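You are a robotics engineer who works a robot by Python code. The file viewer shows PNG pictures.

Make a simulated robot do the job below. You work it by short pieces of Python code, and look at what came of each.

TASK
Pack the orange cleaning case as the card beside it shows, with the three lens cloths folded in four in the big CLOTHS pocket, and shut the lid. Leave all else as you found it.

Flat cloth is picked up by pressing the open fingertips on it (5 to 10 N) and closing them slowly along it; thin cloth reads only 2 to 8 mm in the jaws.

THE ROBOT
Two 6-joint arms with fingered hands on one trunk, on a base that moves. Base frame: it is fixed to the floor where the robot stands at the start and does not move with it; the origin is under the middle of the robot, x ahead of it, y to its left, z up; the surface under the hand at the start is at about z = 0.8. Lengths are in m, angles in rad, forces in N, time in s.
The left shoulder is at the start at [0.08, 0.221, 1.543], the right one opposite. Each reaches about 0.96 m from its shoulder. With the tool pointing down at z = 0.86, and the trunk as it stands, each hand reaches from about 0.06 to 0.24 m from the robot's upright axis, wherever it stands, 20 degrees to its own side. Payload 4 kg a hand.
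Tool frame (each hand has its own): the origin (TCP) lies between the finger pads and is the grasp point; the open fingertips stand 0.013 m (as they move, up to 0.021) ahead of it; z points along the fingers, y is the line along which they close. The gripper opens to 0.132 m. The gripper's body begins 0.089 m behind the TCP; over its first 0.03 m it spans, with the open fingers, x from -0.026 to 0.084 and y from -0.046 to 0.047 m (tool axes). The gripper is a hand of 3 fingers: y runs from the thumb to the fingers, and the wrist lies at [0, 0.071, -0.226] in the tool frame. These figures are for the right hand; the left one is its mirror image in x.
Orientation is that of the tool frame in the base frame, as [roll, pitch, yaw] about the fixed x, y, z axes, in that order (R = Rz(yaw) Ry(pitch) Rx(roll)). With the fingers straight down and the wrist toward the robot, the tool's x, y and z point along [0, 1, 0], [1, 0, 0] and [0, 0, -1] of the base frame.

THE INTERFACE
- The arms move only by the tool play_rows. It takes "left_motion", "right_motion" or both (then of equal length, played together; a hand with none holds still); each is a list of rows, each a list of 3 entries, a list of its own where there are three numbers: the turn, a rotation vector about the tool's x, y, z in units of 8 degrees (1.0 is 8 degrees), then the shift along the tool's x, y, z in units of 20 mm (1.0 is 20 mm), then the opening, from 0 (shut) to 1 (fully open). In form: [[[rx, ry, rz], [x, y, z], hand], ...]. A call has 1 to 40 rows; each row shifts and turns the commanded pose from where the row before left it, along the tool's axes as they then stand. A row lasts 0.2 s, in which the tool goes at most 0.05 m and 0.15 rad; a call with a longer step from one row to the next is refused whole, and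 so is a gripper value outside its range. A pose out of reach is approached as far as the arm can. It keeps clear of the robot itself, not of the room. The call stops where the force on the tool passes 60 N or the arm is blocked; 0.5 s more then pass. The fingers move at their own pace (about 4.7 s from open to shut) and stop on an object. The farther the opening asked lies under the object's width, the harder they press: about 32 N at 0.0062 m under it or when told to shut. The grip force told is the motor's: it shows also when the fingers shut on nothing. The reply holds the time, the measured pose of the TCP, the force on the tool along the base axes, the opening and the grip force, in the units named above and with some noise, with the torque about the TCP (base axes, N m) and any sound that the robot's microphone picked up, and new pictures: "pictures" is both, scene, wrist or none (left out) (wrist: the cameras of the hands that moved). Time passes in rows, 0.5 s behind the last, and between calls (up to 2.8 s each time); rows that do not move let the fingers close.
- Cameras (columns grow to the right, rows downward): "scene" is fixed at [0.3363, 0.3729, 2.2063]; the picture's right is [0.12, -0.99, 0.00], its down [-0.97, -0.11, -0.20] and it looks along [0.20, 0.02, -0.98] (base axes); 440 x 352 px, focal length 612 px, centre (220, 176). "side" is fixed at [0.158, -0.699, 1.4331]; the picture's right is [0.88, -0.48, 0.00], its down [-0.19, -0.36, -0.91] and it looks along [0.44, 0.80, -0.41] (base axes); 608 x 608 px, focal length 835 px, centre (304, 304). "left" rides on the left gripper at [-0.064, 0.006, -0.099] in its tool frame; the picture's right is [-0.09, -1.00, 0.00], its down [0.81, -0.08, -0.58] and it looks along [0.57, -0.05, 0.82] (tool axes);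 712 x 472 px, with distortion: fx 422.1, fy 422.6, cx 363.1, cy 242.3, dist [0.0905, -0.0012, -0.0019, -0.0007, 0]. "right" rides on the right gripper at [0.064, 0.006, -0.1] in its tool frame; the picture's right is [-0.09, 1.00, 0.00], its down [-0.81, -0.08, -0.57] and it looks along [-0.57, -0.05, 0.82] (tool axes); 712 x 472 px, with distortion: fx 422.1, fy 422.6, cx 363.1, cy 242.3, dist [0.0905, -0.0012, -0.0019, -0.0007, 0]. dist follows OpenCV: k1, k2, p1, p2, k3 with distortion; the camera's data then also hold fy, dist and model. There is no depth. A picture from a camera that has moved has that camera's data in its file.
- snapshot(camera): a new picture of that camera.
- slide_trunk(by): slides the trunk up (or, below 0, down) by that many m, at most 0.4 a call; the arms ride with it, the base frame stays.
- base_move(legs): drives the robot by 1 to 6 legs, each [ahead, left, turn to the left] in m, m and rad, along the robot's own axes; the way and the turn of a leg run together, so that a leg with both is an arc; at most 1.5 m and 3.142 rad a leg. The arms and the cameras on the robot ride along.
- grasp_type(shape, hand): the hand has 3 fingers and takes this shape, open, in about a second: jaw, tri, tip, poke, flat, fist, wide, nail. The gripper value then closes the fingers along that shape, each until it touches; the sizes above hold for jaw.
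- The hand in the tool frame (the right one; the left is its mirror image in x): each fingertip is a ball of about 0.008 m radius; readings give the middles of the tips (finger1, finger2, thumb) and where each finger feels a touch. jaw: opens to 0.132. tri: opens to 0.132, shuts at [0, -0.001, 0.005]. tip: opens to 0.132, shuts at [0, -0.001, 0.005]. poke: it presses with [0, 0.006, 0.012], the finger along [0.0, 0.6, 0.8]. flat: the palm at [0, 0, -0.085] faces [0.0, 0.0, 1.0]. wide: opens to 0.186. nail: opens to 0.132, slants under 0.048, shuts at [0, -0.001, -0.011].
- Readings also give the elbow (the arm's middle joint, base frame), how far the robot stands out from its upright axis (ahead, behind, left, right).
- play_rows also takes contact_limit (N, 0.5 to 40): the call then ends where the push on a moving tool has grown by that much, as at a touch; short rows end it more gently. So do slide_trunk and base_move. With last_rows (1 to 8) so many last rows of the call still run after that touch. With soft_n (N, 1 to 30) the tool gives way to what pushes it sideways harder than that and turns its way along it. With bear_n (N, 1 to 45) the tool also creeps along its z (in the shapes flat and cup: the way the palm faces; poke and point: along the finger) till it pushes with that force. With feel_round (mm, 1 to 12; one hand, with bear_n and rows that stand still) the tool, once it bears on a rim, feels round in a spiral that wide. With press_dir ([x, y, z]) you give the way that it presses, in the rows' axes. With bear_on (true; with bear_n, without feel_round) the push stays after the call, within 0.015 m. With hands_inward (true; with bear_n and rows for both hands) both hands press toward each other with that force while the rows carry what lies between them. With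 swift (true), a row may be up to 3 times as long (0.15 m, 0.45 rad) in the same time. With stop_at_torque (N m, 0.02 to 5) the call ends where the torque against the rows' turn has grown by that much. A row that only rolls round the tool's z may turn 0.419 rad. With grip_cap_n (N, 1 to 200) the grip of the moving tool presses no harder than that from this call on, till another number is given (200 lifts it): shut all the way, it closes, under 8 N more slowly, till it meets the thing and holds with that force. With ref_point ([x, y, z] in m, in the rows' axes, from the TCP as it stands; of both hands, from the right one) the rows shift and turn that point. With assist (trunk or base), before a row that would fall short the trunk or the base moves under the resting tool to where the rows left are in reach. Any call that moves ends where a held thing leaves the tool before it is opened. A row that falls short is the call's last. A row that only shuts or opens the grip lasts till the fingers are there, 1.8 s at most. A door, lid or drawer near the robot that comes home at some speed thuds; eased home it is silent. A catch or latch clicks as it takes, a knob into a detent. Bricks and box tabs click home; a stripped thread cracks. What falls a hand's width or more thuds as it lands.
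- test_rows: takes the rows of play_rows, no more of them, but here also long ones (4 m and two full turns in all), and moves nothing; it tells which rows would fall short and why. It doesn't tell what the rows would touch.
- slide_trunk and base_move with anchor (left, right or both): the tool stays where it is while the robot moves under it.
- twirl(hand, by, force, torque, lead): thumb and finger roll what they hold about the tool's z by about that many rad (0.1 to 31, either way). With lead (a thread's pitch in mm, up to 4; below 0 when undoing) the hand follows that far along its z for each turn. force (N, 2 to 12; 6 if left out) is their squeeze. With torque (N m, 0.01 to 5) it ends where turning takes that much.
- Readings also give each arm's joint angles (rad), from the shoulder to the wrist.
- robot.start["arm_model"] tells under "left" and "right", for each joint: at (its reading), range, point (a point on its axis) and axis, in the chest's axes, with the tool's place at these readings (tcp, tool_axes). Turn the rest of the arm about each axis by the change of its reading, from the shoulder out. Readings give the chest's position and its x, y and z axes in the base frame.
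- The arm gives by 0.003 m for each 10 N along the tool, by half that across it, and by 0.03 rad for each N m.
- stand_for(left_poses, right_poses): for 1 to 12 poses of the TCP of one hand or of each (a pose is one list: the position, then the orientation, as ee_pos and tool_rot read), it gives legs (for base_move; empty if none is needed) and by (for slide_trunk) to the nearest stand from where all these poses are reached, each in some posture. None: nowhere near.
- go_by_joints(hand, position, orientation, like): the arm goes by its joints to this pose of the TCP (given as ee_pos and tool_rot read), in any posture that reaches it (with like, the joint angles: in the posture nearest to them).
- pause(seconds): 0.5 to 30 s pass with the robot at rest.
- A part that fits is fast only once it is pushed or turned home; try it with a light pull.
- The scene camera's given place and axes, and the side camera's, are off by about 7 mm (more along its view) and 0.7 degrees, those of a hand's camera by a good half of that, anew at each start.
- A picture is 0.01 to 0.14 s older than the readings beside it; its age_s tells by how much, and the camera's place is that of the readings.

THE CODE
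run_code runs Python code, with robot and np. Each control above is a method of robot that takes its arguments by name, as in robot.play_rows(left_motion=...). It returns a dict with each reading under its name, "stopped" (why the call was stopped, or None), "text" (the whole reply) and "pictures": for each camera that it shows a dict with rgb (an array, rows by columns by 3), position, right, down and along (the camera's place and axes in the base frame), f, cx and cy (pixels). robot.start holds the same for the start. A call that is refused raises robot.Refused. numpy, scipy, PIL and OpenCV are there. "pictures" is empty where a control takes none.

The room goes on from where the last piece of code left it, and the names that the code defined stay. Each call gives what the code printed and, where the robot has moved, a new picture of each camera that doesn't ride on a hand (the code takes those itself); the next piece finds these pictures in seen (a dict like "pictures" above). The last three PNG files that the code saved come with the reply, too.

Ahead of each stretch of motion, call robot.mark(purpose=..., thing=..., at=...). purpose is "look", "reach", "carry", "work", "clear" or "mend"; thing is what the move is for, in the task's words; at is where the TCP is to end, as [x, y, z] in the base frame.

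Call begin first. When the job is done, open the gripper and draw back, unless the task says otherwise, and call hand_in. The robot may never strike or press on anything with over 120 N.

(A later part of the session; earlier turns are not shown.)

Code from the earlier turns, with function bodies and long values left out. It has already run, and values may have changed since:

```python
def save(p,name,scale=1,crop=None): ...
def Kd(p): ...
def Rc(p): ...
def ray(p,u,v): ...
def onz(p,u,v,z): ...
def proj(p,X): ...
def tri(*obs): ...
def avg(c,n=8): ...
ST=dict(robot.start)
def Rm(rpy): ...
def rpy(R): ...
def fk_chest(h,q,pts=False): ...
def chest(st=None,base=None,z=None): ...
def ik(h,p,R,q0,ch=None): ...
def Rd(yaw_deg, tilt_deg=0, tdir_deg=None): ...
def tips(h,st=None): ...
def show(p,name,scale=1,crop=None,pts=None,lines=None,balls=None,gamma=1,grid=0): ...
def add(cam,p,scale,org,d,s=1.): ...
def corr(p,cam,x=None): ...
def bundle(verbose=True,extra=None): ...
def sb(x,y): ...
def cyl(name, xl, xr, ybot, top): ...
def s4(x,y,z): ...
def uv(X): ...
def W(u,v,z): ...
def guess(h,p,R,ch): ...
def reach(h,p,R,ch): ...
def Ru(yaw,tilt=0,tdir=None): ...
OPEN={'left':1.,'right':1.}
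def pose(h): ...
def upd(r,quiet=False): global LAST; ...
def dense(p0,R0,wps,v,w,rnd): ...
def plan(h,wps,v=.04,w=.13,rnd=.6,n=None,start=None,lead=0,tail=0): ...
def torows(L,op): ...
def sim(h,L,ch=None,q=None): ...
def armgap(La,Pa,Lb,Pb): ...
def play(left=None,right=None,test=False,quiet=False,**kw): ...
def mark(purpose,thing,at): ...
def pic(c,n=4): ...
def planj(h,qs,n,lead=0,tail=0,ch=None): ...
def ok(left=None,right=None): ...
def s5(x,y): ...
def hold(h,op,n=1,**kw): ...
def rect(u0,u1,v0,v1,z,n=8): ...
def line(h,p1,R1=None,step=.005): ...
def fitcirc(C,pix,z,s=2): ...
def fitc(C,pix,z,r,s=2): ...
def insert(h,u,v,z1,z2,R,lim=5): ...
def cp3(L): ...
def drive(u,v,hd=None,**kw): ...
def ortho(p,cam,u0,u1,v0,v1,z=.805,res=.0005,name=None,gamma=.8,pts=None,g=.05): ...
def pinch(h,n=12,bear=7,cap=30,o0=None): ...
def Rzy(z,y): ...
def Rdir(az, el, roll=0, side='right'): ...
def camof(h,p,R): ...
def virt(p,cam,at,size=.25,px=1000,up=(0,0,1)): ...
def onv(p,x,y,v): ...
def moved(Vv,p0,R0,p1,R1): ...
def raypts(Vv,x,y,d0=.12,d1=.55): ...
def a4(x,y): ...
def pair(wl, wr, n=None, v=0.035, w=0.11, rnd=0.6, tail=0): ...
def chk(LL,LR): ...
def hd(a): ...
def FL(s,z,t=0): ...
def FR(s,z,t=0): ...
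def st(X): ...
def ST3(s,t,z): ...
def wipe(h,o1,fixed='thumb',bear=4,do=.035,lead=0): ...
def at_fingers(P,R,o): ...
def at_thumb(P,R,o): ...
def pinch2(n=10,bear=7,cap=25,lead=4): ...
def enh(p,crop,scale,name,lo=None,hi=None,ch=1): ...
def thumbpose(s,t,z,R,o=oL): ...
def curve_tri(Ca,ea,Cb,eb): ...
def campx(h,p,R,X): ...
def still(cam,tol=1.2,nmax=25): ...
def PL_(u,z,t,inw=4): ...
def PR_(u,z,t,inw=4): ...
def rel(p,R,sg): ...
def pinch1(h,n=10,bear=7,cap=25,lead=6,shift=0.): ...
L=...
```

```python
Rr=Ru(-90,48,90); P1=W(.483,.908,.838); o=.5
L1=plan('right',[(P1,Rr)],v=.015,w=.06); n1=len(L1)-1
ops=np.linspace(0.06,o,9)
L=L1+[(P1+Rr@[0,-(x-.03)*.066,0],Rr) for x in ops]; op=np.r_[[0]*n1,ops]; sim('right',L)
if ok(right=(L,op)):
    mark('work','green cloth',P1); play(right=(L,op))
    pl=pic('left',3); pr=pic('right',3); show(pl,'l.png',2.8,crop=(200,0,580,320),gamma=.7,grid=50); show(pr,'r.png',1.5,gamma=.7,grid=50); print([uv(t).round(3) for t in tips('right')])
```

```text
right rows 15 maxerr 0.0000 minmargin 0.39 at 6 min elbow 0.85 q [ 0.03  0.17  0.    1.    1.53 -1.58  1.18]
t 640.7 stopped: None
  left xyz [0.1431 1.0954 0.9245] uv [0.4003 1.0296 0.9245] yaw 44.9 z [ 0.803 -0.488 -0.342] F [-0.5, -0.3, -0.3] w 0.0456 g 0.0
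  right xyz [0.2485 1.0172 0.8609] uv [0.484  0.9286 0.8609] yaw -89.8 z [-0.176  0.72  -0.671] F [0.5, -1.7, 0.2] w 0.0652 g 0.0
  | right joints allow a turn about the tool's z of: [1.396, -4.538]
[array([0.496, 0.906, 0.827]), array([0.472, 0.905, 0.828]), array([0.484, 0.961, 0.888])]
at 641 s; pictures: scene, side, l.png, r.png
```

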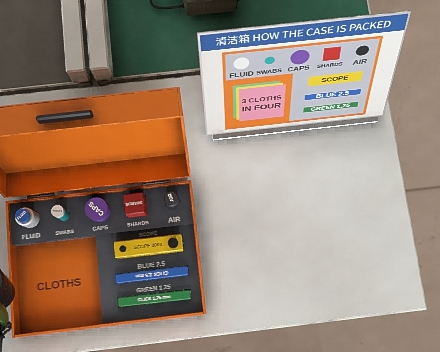

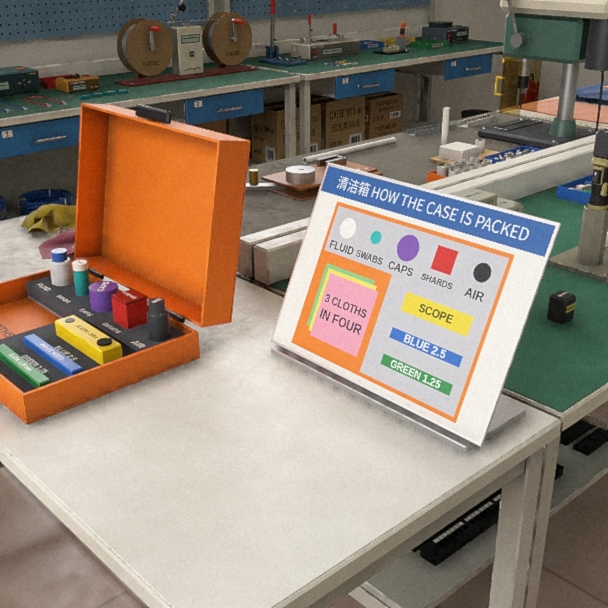

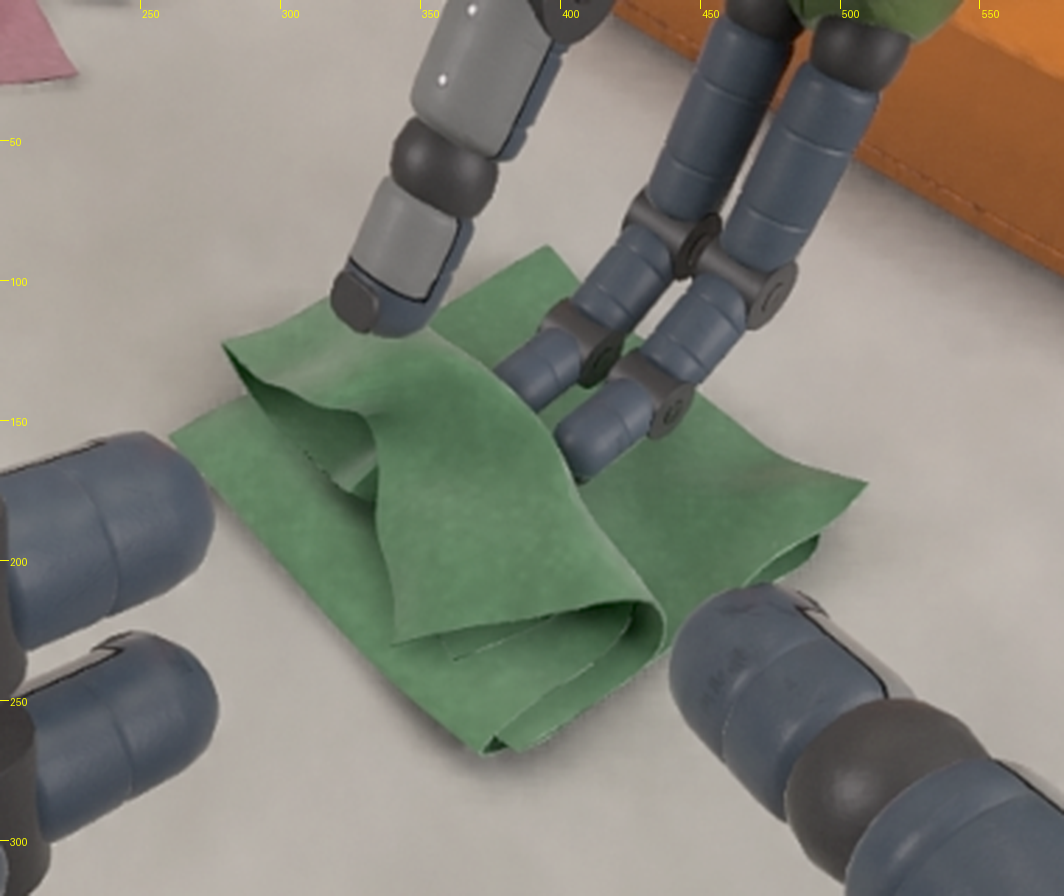

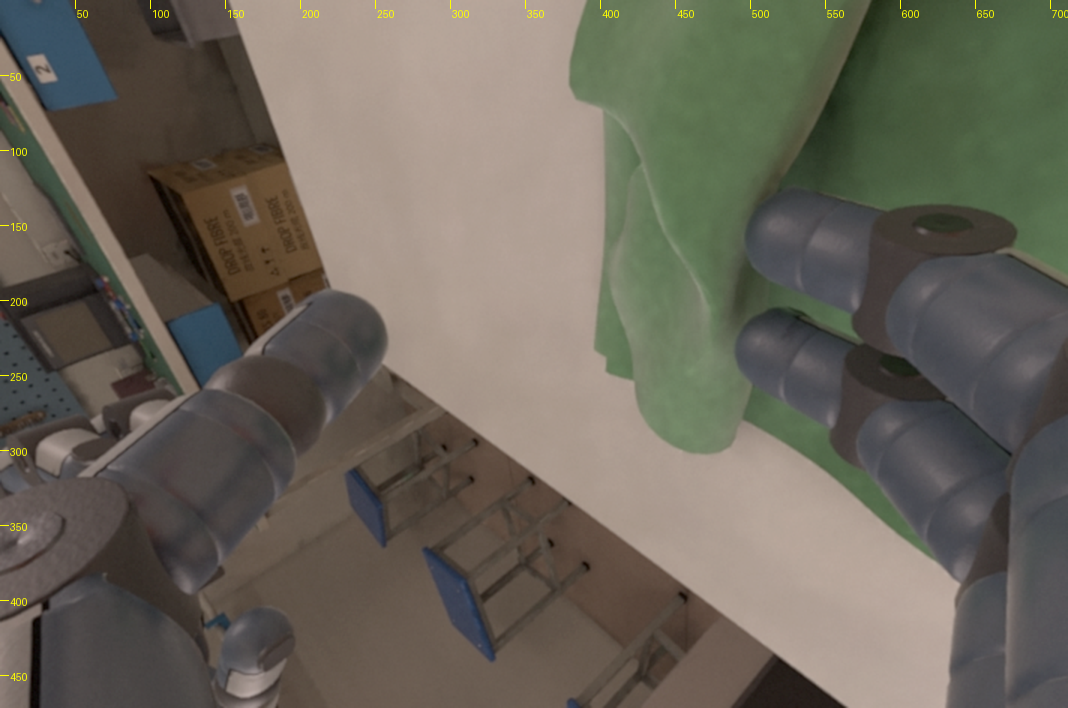

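```python
Cl=corr(pl,'left'); Cr=corr(pr,'right')
show(pl,'l.png',6,crop=(255,100,450,280),gamma=.7,grid=10)
lines=[]
for n,px in [('upper corner',(341,228)),('lower corner',(363,235)),('upper mid',(335,185)),('upper mid2',(330,147)),('lower mid',(322,173)),('tube',(280,122)),('ridge',(436,222))]:
    X=[onz(Cl,*px,z) for z in (.81,.82,.83,.84,.85,.86)]; lines.append(X); print(n,[(tuple(float(a) for a in uv(x).round(3)),tuple(int(a) for a in proj(Cr,x)[0])) for x in X])
pp=dict(Cr); pp['rgb']=pr['rgb']; show(pp,'r.png',3.2,crop=(330,0,600,320),gamma=.6,grid=20,lines=lines)
```

```text
upper corner [((0.464, 0.971, 0.81), (395, 171)), ((0.459, 0.976, 0.82), (370, 188)), ((0.454, 0.981, 0.83), (346, 204)), ((0.449, 0.986, 0.84), (322, 219)), ((0.444, 0.992, 0.85), (299, 235)), ((0.438, 0.997, 0.86), (275, 250))]
lower corner [((0.452, 0.964, 0.81), (408, 203)), ((0.447, 0.969, 0.82), (383, 217)), ((0.442, 0.975, 0.83), (359, 231)), ((0.438, 0.98, 0.84), (334, 245)), ((0.433, 0.986, 0.85), (310, 259)), ((0.429, 0.992, 0.86), (286, 273))]
upper mid [((0.493, 0.95, 0.81), (433, 110)), ((0.487, 0.956, 0.82), (401, 134)), ((0.48, 0.962, 0.83), (370, 157)), ((0.474, 0.969, 0.84), (341, 179)), ((0.467, 0.975, 0.85), (312, 200)), ((0.461, 0.981, 0.86), (285, 220))]
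upper mid2 [((0.523, 0.929, 0.81), (494, 14)), ((0.515, 0.936, 0.82), (448, 54)), ((0.507, 0.943, 0.83), (406, 89)), ((0.499, 0.951, 0.84), (367, 122)), ((0.491, 0.958, 0.85), (331, 152)), ((0.483, 0.965, 0.86), (297, 179))]
lower mid [((0.507, 0.95, 0.81), (434, 68)), ((0.5, 0.956, 0.82), (400, 97)), ((0.493, 0.962, 0.83), (367, 124)), ((0.486, 0.968, 0.84), (337, 149)), ((0.478, 0.975, 0.85), (307, 173)), ((0.471, 0.981, 0.86), (279, 196))]
tube [((0.564, 0.941, 0.81), (469, -210)), ((0.555, 0.948, 0.82), (416, -136)), ((0.545, 0.954, 0.83), (369, -73)), ((0.535, 0.961, 0.84), (328, -18)), ((0.525, 0.968, 0.85), (292, 29)), ((0.515, 0.974, 0.86), (258, 73))]
ridge [((0.429, 0.92, 0.81), (493, 288)), ((0.425, 0.928, 0.82), (460, 299)), ((0.422, 0.935, 0.83), (429, 309)), ((0.418, 0.943, 0.84), (398, 319)), ((0.415, 0.951, 0.85), (368, 329)), ((0.411, 0.958, 0.86), (339, 339))]
at 641 s; pictures: l.png, r.png
```

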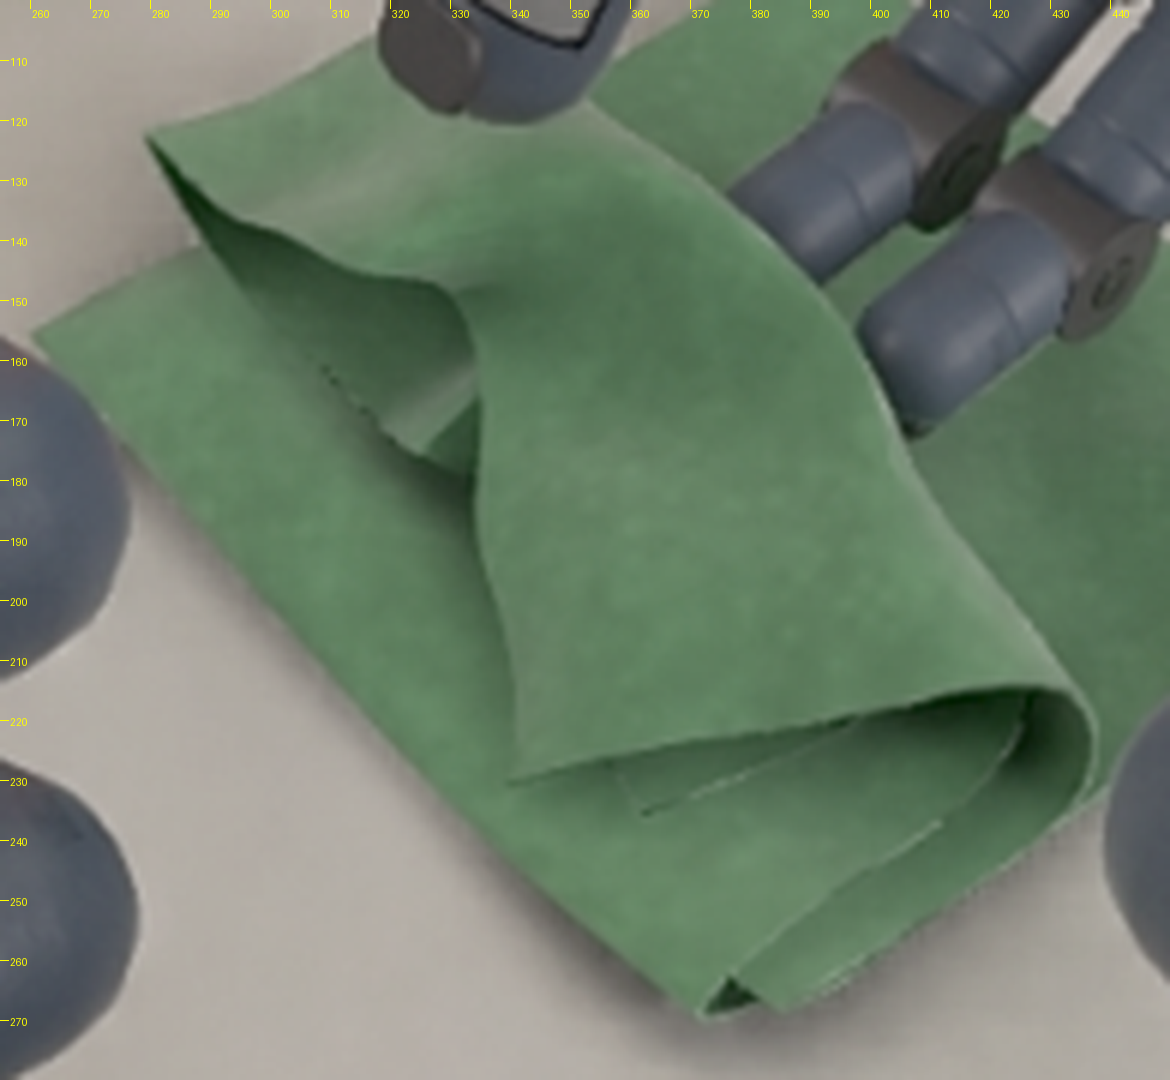

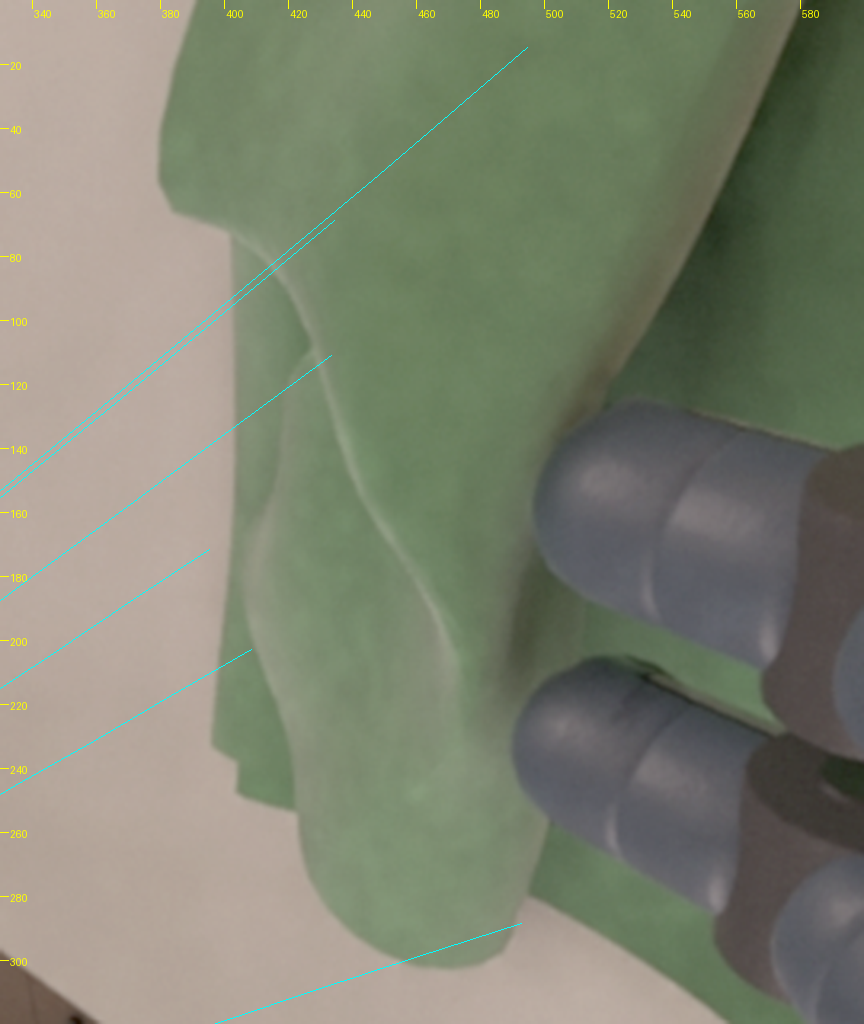

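```python
Cl0=Cl; Cr0=Cr
Rpin=Ru(48,45,-42); oL=.2
def lowfinger(P,R,o): return np.array(P)-R@np.array([.012,.008+o*.066,.005])
Ppin=lowfinger(W(.436,.968,.822),Rpin,oL)
Rs=Ru(-90,15,-90); oR=.5
wl=[(Ppin+W(-.025,.04,.07),Ru(46,60,-44)),(Ppin+W(-.005,.008,.025),Rpin),(Ppin,Rpin)]
wr=[(at_fingers(W(.492,.893,.84),Ru(-90,35,90),oR),Ru(-90,35,90)),(at_thumb(W(.525,.985,.86),Ru(-90,5,90),oR),Ru(-90,5,90)),(at_thumb(W(.534,.982,.832),Rs,oR),Rs)]
LL,LR=pair(wl,wr,v=.025,w=.11,rnd=.5); chk(LL,LR); n=len(LL)-1
opL=np.linspace(OPEN['left'],oL,n+1)[1:]
print([uv(p+R@[0,.041,.005]).round(3)[1:] for p,R in LR])
if ok((LL,opL),LR):
    mark('mend','green cloth',LR[-1][0]); play((LL,opL),LR)
    pl=pic('left',3); pr=pic('right',3); show(pl,'l.png',1.5,gamma=.7,grid=50); show(pr,'r.png',1.5,gamma=.7,grid=50); print([uv(t).round(3) for t in tips('right')],[uv(t).round(3) for t in tips('left')])
```

```text
left rows 13 maxerr 0.0000 minmargin 0.29 at 0 min elbow 1.53 q [-0.21 -0.21  0.    1.53  1.04 -1.3   0.45]
right rows 13 maxerr 0.0000 minmargin 0.43 at 0 min elbow 1.00 q [-0.43  0.34  0.    1.14  0.41 -1.32  1.93]
armgap 0.105 tcp dist 0.105..0.146
[array([0.905, 0.827]), array([0.904, 0.828]), array([0.9  , 0.832]), array([0.895, 0.838]), array([0.894, 0.841]), array([0.895, 0.843]), array([0.897, 0.846]), array([0.899, 0.848]), array([0.901, 0.85 ]), array([0.902, 0.852]), array([0.901, 0.852]), array([0.901, 0.852]), array([0.902, 0.852]), array([0.902, 0.853])]
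t 643.9 stopped: None
  left xyz [0.1868 1.023  0.8342] uv [0.4254 0.9489 0.8342] yaw 48.3 z [ 0.625 -0.329 -0.707] F [-0.8, -0.1, -0.2] w 0.0263 g 0.2
  right xyz [0.2927 1.0422 0.8466] uv [0.5329 0.9423 0.8466] yaw -90.0 z [ 0.058 -0.247 -0.967] F [-0.2, 0.3, -1.4] w 0.0656 g 0.0
  | left joints allow a turn about the tool's z of: [4.014, -1.745]
  | right joints allow a turn about the tool's z of: [0.873, -1.396]
[array([0.545, 0.901, 0.851]), array([0.521, 0.902, 0.852]), array([0.533, 0.981, 0.831])] [array([0.448, 0.956, 0.839]), array([0.436, 0.968, 0.821]), array([0.413, 0.931, 0.831])]
at 644 s; pictures: scene, side, l.png, r.png
```

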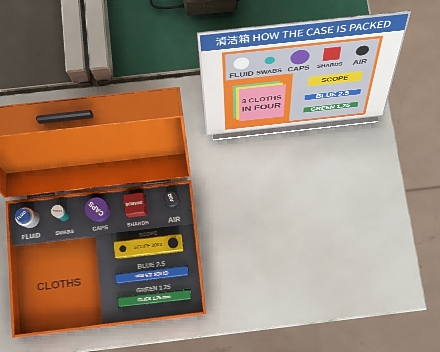

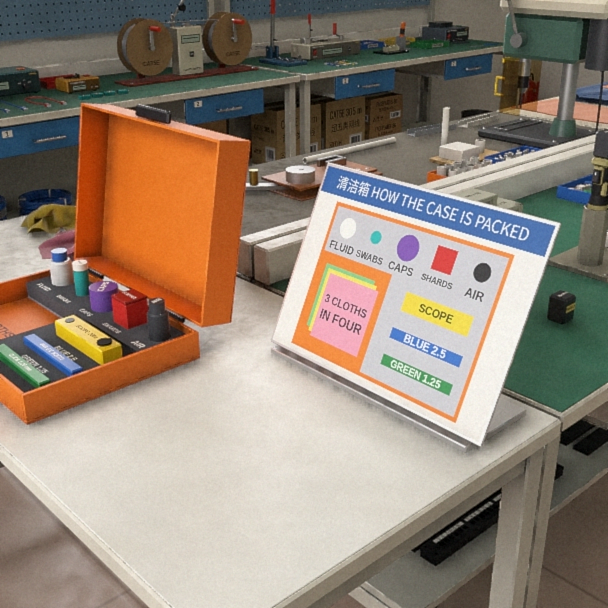

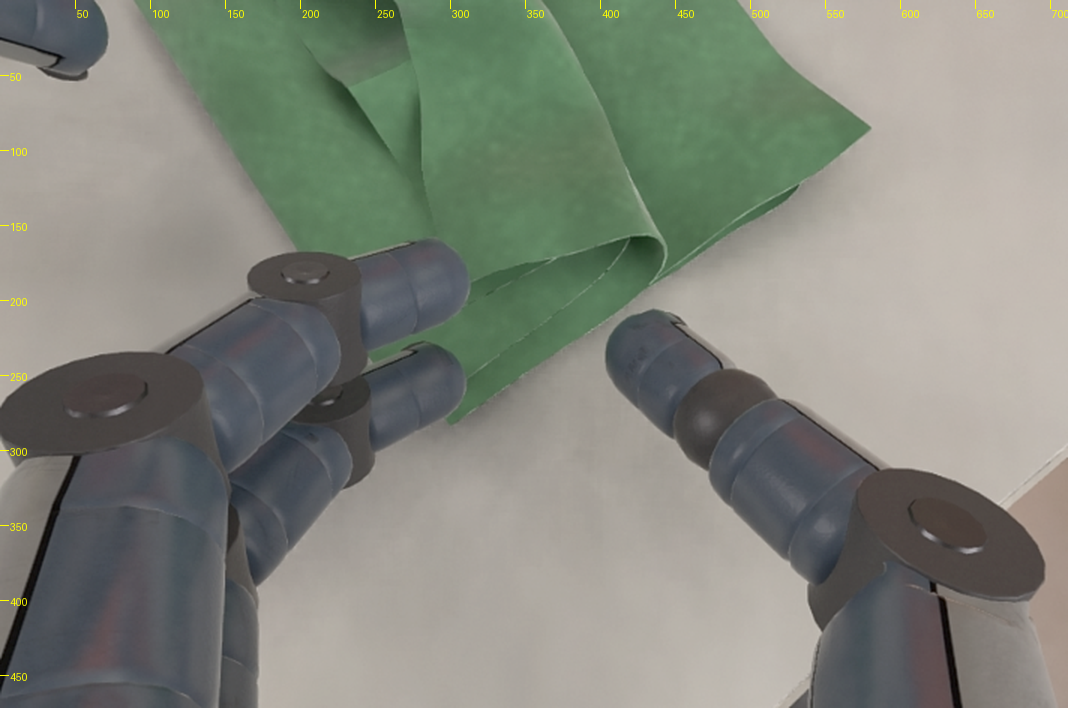

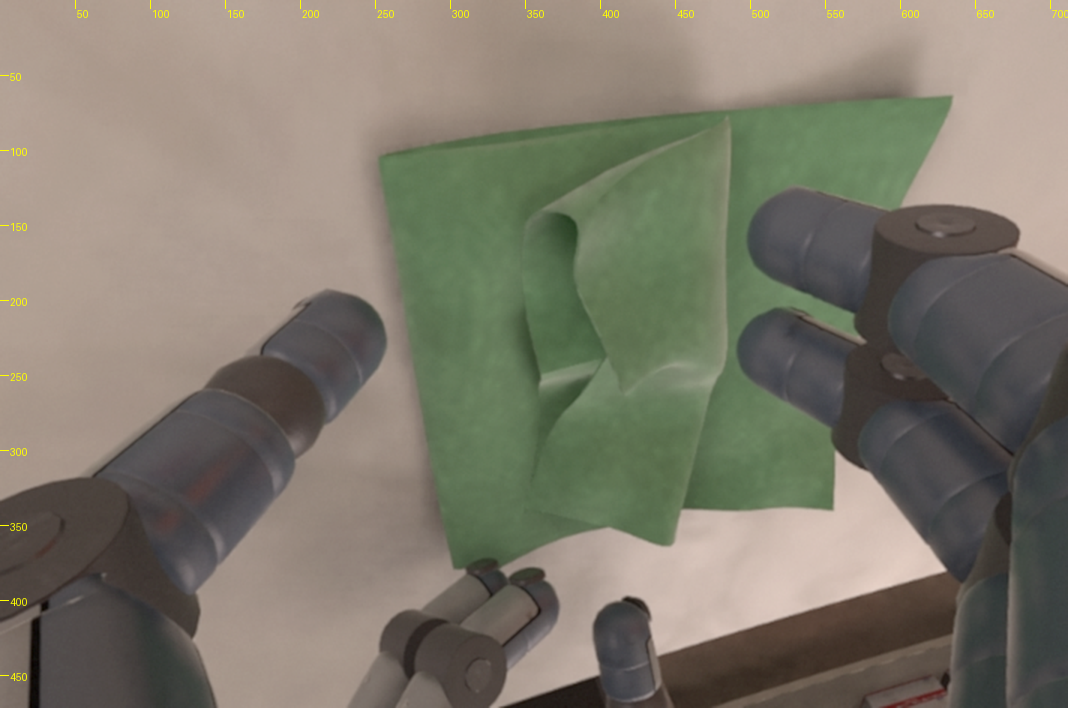

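```python
Cl=corr(pl,'left'); Cr=corr(pr,'right')
show(pr,'r.png',3.4,crop=(240,60,520,380),gamma=.7,grid=20)
for n,a,b in [('kink low',(231,57),(360,251)),('ridge near',(432,157),(447,363)),('far end',(581,85),(556,339))]:
    X,e=tri((Cl,*a),(Cr,*b)); print(n,uv(X).round(3),e)
for n,a,b in [('tube',(280,122),(362,141)),('kink low',(322,173),(360,251)),('foldfar',(260,155),(253,104))]:
    X,e=tri((Cl0,*a),(Cr,*b)); print(n,uv(X).round(3),e)
for X,e in curve_tri(Cr,[(351,160),(349,190),(352,220)],Cl0,[(280,122),(295,145),(310,162),(322,173)]): print('low hem',uv(X).round(3),e)
for X,e in curve_tri(Cl,[(245,75),(265,105),(285,145)],Cr,[(360,251),(360,290),(352,335)]): print('low hem2',uv(X).round(3),e)
print(uv(onz(Cr,302,379,.806)).round(3),uv(onz(Cr,485,80,.82)).round(3),uv(onz(Cr,634,65,.812)).round(3))
```

```text
kink low [0.501 0.942 0.817] [0.0004, 0.0004]
ridge near [0.432 0.911 0.824] [0.0012, 0.0012]
far end [0.422 0.851 0.82 ] [0.0013, 0.0013]
tube [0.549 0.944 0.826] [0.0065, 0.0065]
kink low [0.503 0.947 0.816] [0.0058, 0.0058]
foldfar [0.554 0.967 0.8  ] [0.0004, 0.0004]
low hem [0.523 0.935 0.788] [0.0002, 0.0002]
low hem [0.516 0.94  0.797] [0.0012, 0.0012]
low hem [0.509 0.944 0.807] [0.0031, 0.0031]
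low hem2 [0.494 0.942 0.816] [0.0, 0.0]
low hem2 [0.483 0.942 0.813] [0.0, 0.0]
low hem2 [0.467 0.945 0.813] [0.0, 0.0]
[0.425 0.976 0.806] [0.554 0.897 0.82 ] [0.546 0.839 0.812]
at 644 s; pictures: r.png
```

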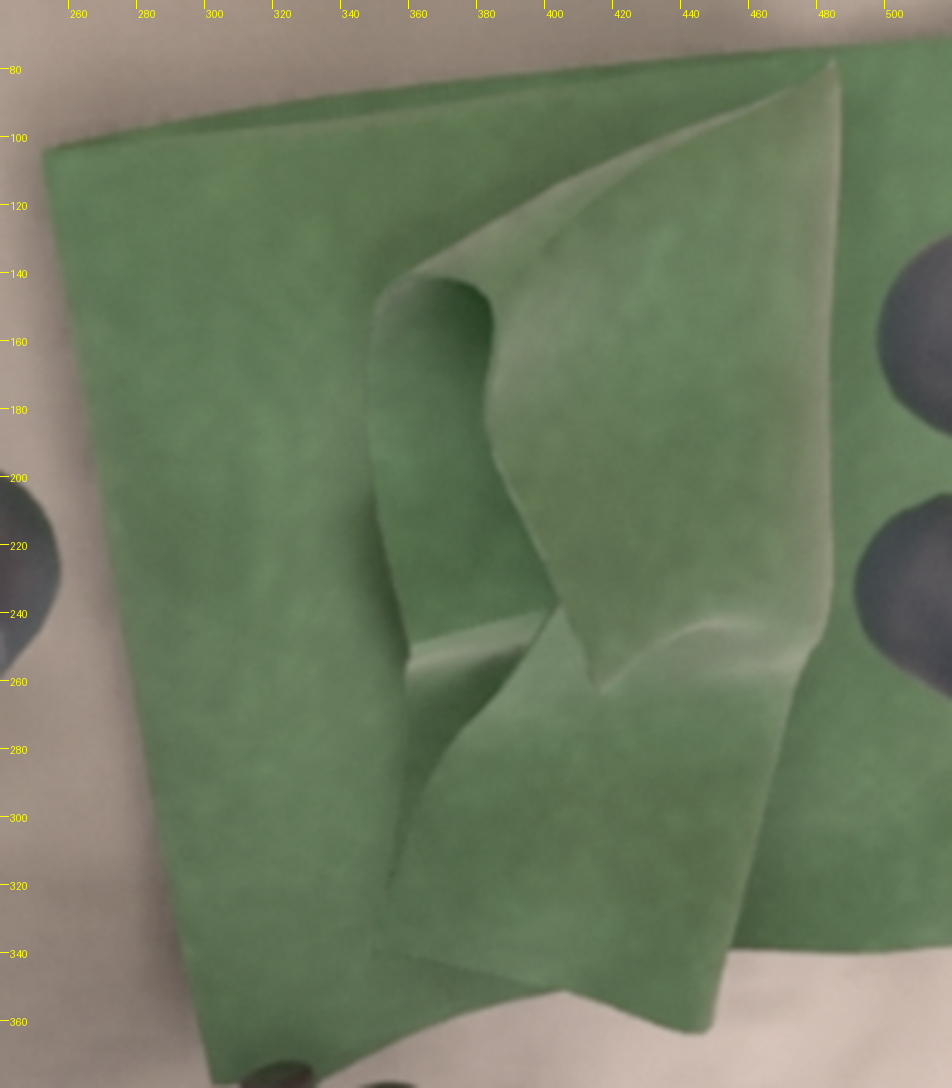

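```python
Rs=Ru(-90,24,-90)
Pp2=lowfinger(W(.437,.966,.8105),Rpin,oL)
wl=[(Pp2+[0,0,.001],Rpin,.012),(Pp2,Rpin,.012),(Pp2,Rpin,.012)]
wr=[(at_thumb(W(.506,.975,.823),Rs,oR),Rs),(at_thumb(W(.503,.962,.8145),Rs,oR),Rs),(at_thumb(W(.501,.934,.8145),Rs,oR),Rs)]
LL,LR=pair(wl,wr,w=.08,rnd=.4); chk(LL,LR)
if ok(LL,LR):
    mark('mend','green cloth',LR[-1][0]); play(LL,LR)
    pl=pic('left',3); pr=pic('right',3); show(pl,'l.png',1.5,gamma=.7,grid=50); show(pr,'r.png',1.5,gamma=.7,grid=50); print([uv(t).round(3) for t in tips('right')],[uv(t).round(3) for t in tips('left')])
```

```text
left rows 8 maxerr 0.0000 minmargin 0.72 at 0 min elbow 1.48 q [-0.22 -0.19  0.    1.48  1.05 -1.27  0.42]
right rows 8 maxerr 0.0000 minmargin 0.63 at 8 min elbow 1.15 q [-0.44  0.25  0.    1.25  0.26 -1.38  1.98]
armgap 0.081 tcp dist 0.081..0.108
t 646.0 stopped: None
  left xyz [0.1884 1.0218 0.8229] uv [0.4267 0.9474 0.8229] yaw 47.8 z [ 0.622 -0.335 -0.707] F [-0.8, 0.1, 1.1] w 0.0265 g 0.1
  right xyz [0.2731 0.9914 0.8358] uv [0.5017 0.8976 0.8358] yaw -90.0 z [ 0.096 -0.399 -0.912] F [-0.1, 0.5, -1.3] w 0.0656 g 0.1
  | left joints allow a turn about the tool's z of: [4.014, -1.745]
  | right joints allow a turn about the tool's z of: [0.873, -1.745]
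[array([0.514, 0.858, 0.847]), array([0.489, 0.859, 0.848]), array([0.501, 0.934, 0.815])] [array([0.45 , 0.954, 0.828]), array([0.436, 0.966, 0.811]), array([0.414, 0.929, 0.82 ])]
at 646 s; pictures: scene, side, l.png, r.png
```

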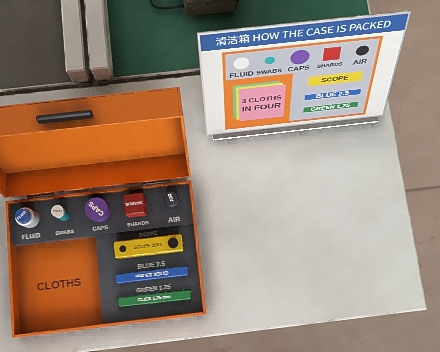

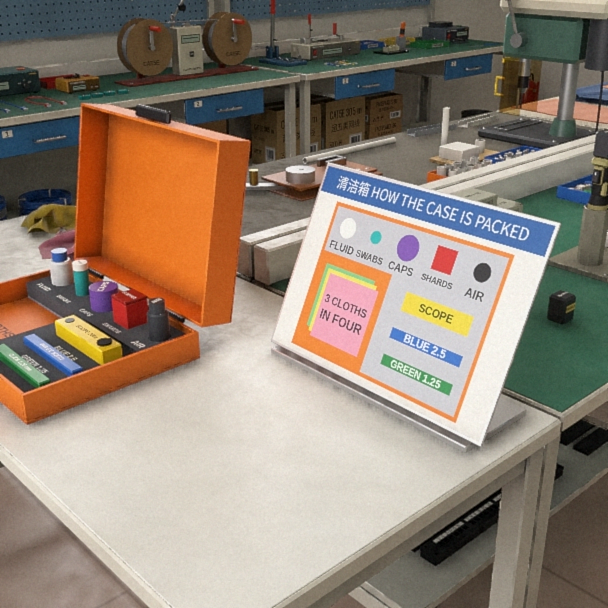

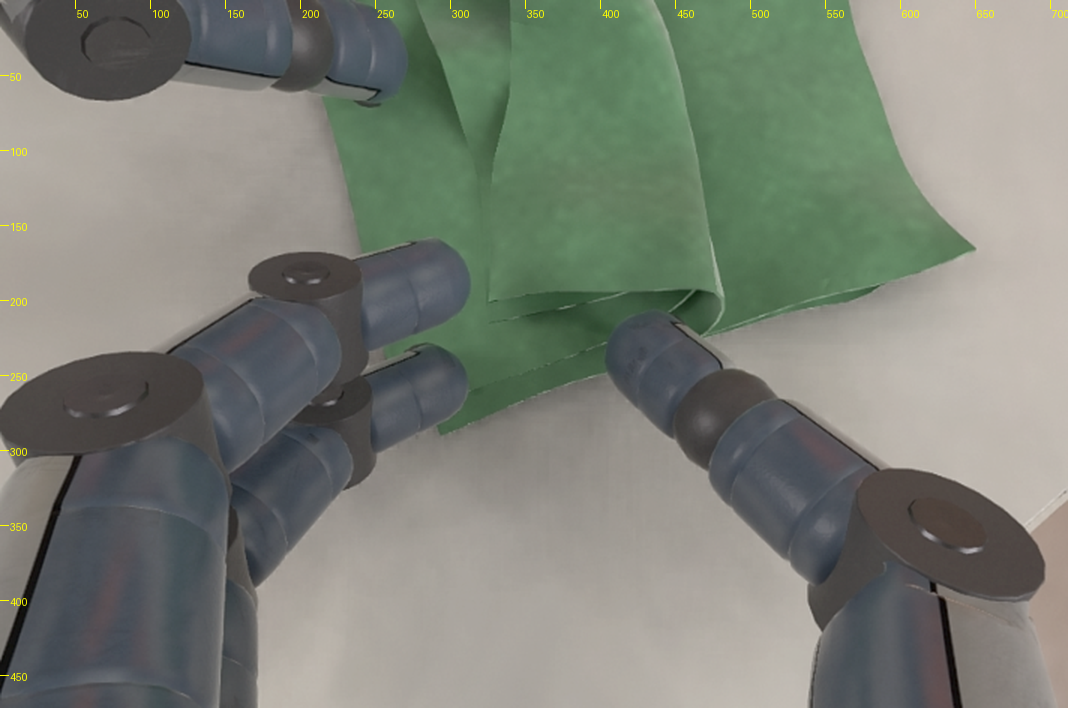

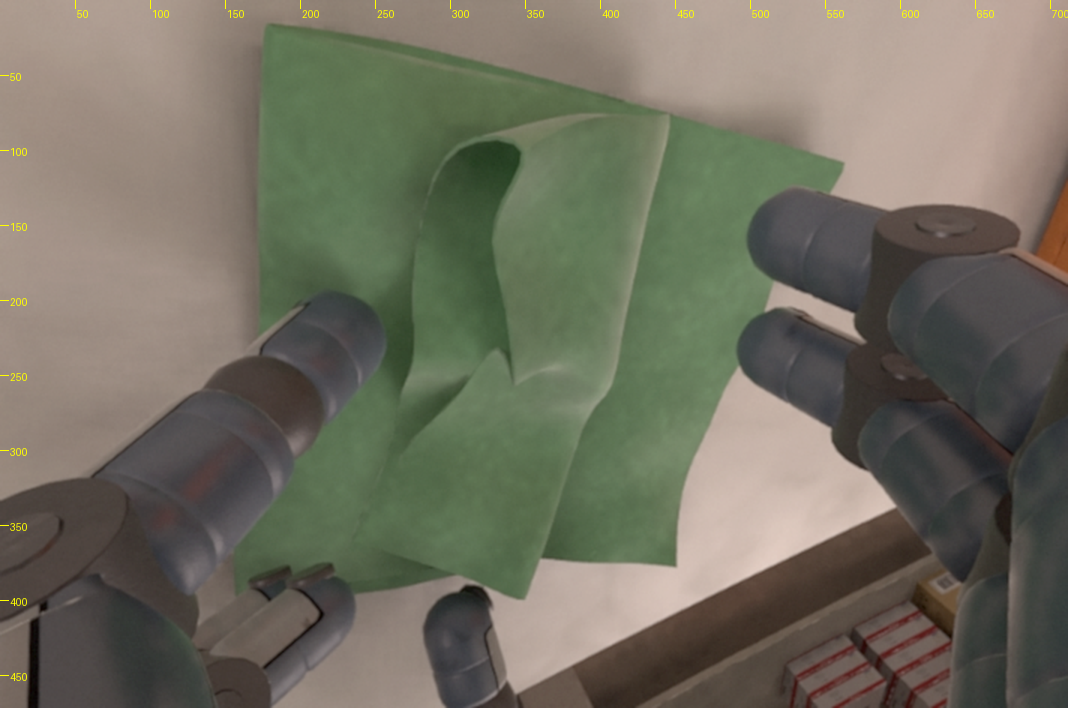

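```python
Cl=corr(pl,'left'); Cr=corr(pr,'right')
show(pl,'l.png',4,crop=(200,0,480,230),gamma=.7,grid=20)
for X,e in curve_tri(Cl,[(279,1),(292,35),(303,65),(314,110),(322,160)],Cr,[(285,130),(277,170),(275,215),(275,247),(266,285),(255,320),(243,345)]): print('low hem',uv(X).round(3),e)
for n,a,b in [('ridge near',(472,193),(450-100,398)),('far end',(650,165),(451,377)),('up corner',(325,200),(244,362))]:
    X,e=tri((Cl,*a),(Cr,*b)); print(n,uv(X).round(3),e)
ortho(pr,'right',.38,.58,.79,1.0,z=.808,res=.00025,g=.02,name='o.png')
```

```text
low hem [0.507 0.916 0.808] [0.0, 0.0]
low hem [0.49  0.922 0.816] [0.0, 0.0]
low hem [0.482 0.925 0.813] [0.0, 0.0]
low hem [0.468 0.931 0.812] [0.0, 0.0]
low hem [0.454 0.939 0.811] [0.0, 0.0]
ridge near [0.415 0.912 0.825] [0.0011, 0.0011]
far end [0.389 0.86  0.819] [0.001, 0.001]
up corner [0.443 0.945 0.812] [0.0013, 0.0013]
at 646 s; pictures: l.png, o.png
```

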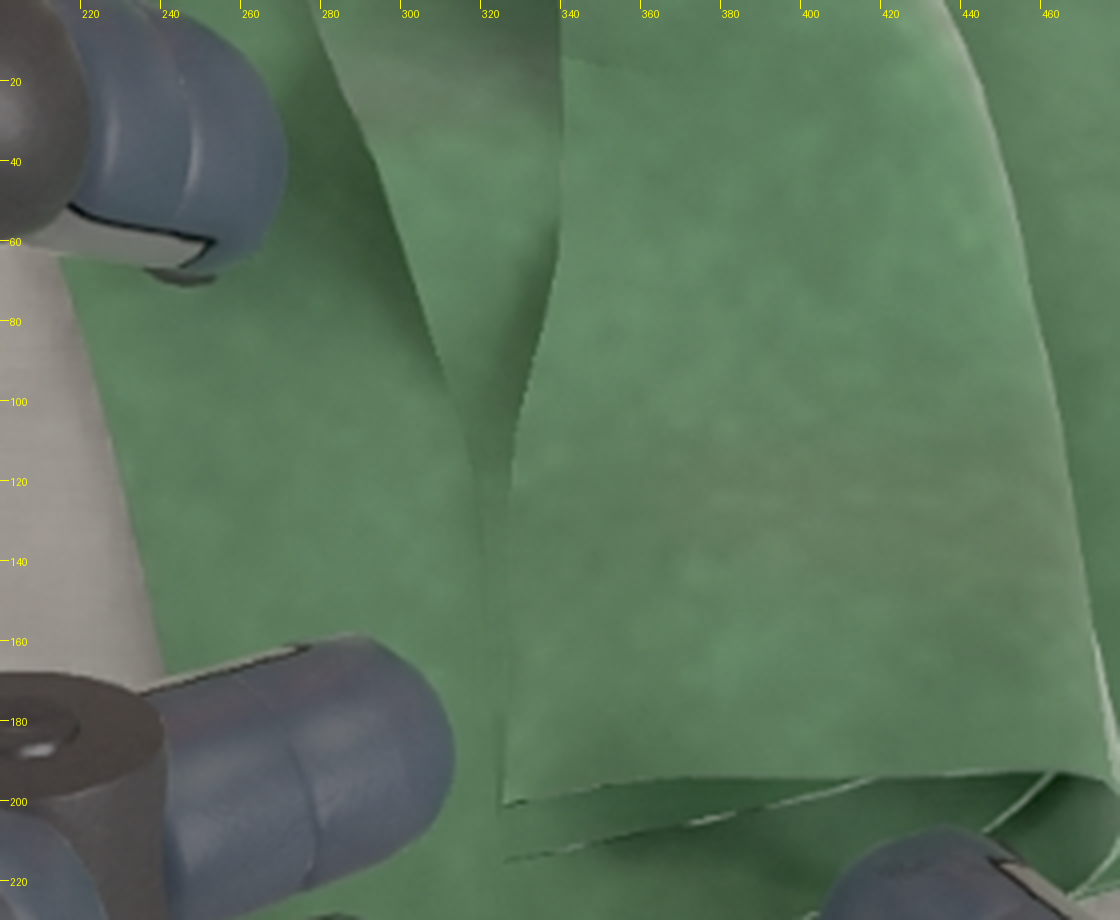

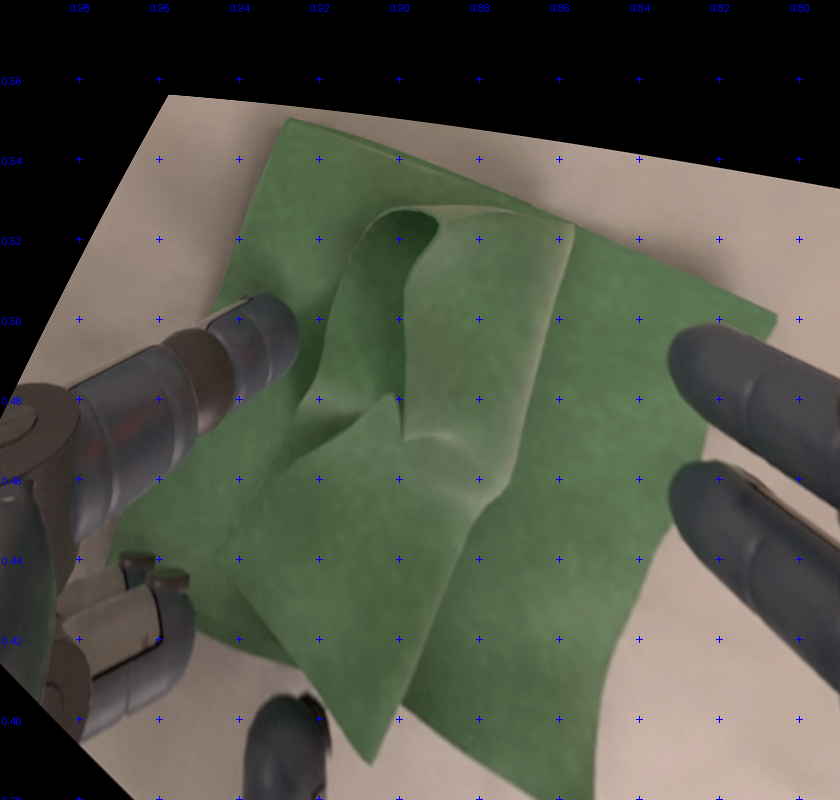

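```python
Rs=Ru(-108,24,-108)
wr=[(at_thumb(W(.512,.934,.826),Ru(-98,24,-98),oR),Ru(-98,24,-98)),(at_thumb(W(.521,.924,.8245),Rs,oR),Rs),(at_thumb(W(.512,.896,.8235),Rs,oR),Rs)]
L=plan('right',wr,v=.012,w=.07,rnd=.4); chk([pose('left')]*len(L),L)
if ok(right=L):
    mark('mend','green cloth',L[-1][0]); play(right=L)
    pl=pic('left',3); pr=pic('right',3); show(pl,'l.png',1.5,gamma=.7,grid=50); show(pr,'r.png',1.5,gamma=.7,grid=50); print([uv(t).round(3) for t in tips('right')],[uv(t).round(3) for t in tips('left')])
```

```text
left rows 9 maxerr 0.0000 minmargin 0.73 at 1 min elbow 1.48 q [-0.22 -0.19  0.    1.48  1.04 -1.28  0.42]
right rows 9 maxerr 0.0000 minmargin 0.63 at 0 min elbow 1.24 q [-0.36  0.22  0.    1.31  0.22 -1.36  2.22]
armgap 0.091 tcp dist 0.091..0.116
t 648.4 stopped: None
  left xyz [0.1884 1.0218 0.8228] uv [0.4267 0.9474 0.8228] yaw 47.8 z [ 0.622 -0.335 -0.708] F [-0.9, 0.1, 1.3] w 0.0267 g 0.0
  right xyz [0.281  0.9555 0.8442] uv [0.5008 0.8609 0.8442] yaw -107.8 z [-0.028 -0.403 -0.915] F [0.5, 0.7, -1.1] w 0.0658 g 0.0
  | right joints allow a turn about the tool's z of: [0.698, -1.571]
[array([0.5  , 0.819, 0.855]), array([0.477, 0.828, 0.856]), array([0.512, 0.896, 0.823])] [array([0.45 , 0.954, 0.828]), array([0.436, 0.966, 0.811]), array([0.414, 0.929, 0.82 ])]
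at 649 s; pictures: scene, side, l.png, r.png
```

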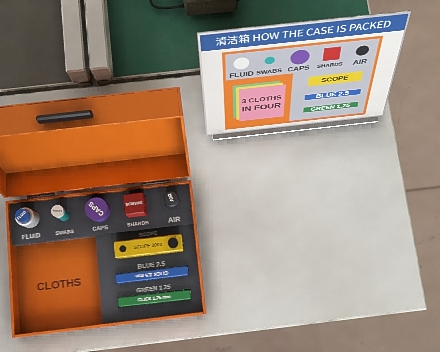

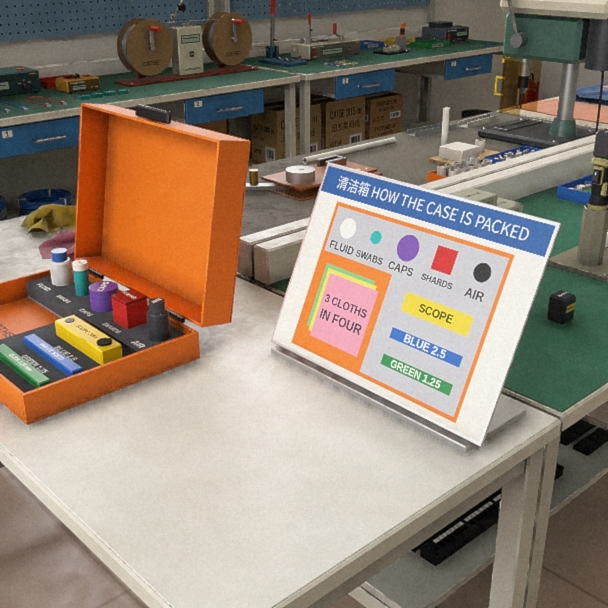

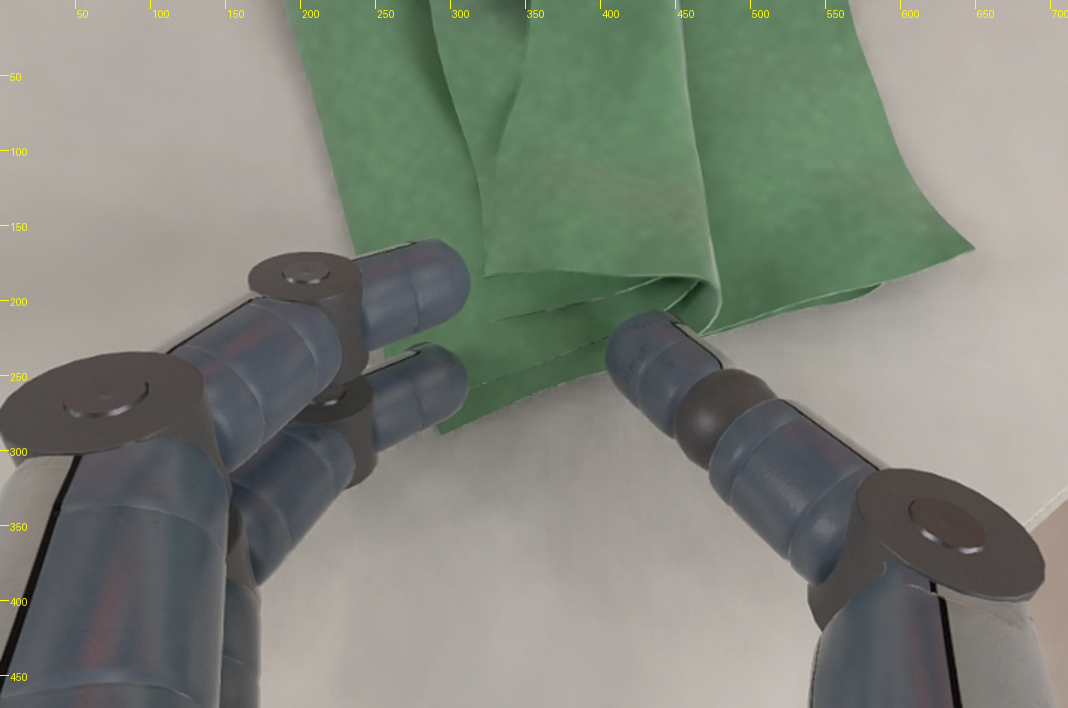

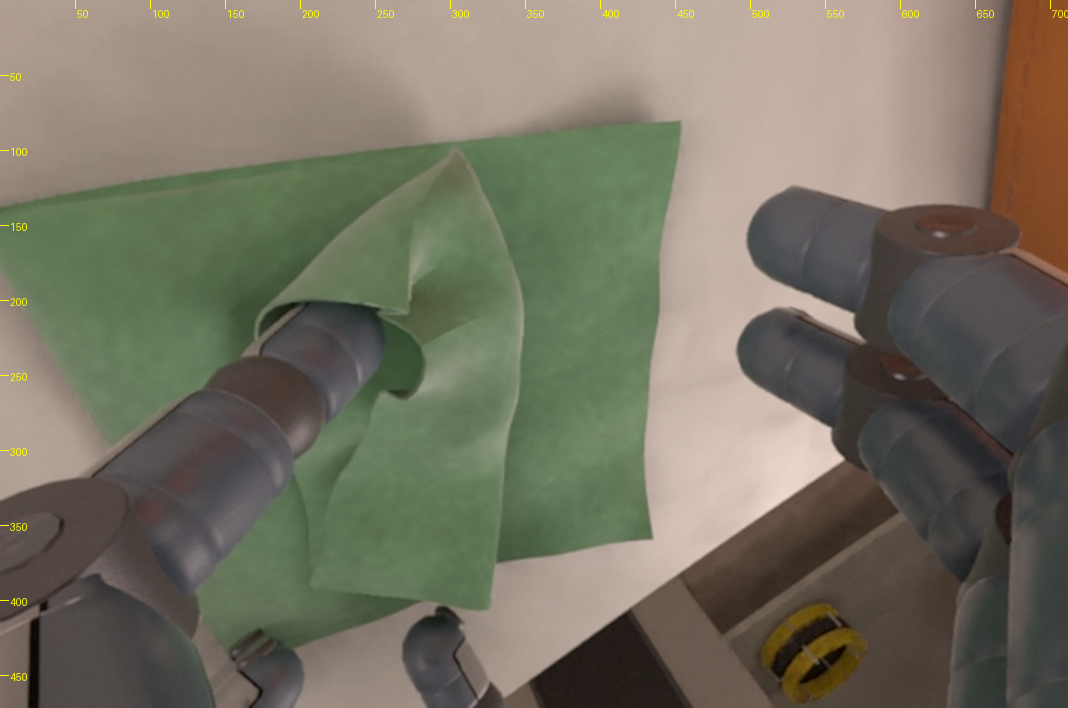

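```python
Rs2=Ru(-108,24,-108); T0=tips('right')[2]; T1=W(.511,.890,.833)
ops=np.linspace(.5,0,14)[1:]; n=len(ops)
L=[pose('right')]+[(at_thumb(T0+(T1-T0)*min(1,(i+1)/5),Rs2,x),Rs2) for i,x in enumerate(ops)]; L+=[L[-1]]*2; op=np.r_[ops,0,0]
chk([pose('left')]*len(L),L)
if ok(right=(L,op)):
    mark('mend','green cloth',L[-1][0]); play(right=(L,op),grip_cap_n=20)
    pl=pic('left',3); pr=pic('right',3); show(pl,'l.png',1.5,gamma=.7,grid=50); show(pr,'r.png',1.5,gamma=.7,grid=50); print([uv(t).round(3) for t in tips('right')],ST['right_fingertips'])
```

```text
left rows 15 maxerr 0.0000 minmargin 0.73 at 0 min elbow 1.48 q [-0.22 -0.19  0.    1.48  1.04 -1.28  0.42]
right rows 15 maxerr 0.0000 minmargin 0.64 at 5 min elbow 1.23 q [-0.4   0.27  0.    1.23  0.22 -1.32  2.25]
armgap 0.105 tcp dist 0.105..0.116
t 652.3 stopped: None
  left xyz [0.1883 1.0218 0.8229] uv [0.4266 0.9474 0.8229] yaw 47.8 z [ 0.622 -0.335 -0.708] F [-0.8, -0.1, 1.4] w 0.0265 g 0.1
  right xyz [0.2832 0.9795 0.84  ] uv [0.5087 0.8837 0.84  ] yaw -108.2 z [-0.031 -0.403 -0.915] F [0.4, -0.3, -0.7] w 0.0 g 19.8
  | left_mean force: [-1.11, -0.01, 1.43]
  | right_mean force: [0.53, -0.18, -0.96]
  | right joints allow a turn about the tool's z of: [0.524, -1.571]
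[array([0.52 , 0.878, 0.836]), array([0.495, 0.881, 0.837]), array([0.509, 0.886, 0.833])] [[0.0121, -0.0002, 0.0048], [-0.012, 0.0053, 0.006], [0.0, -0.0049, 0.0054]]
at 652 s; pictures: scene, side, l.png, r.png
```

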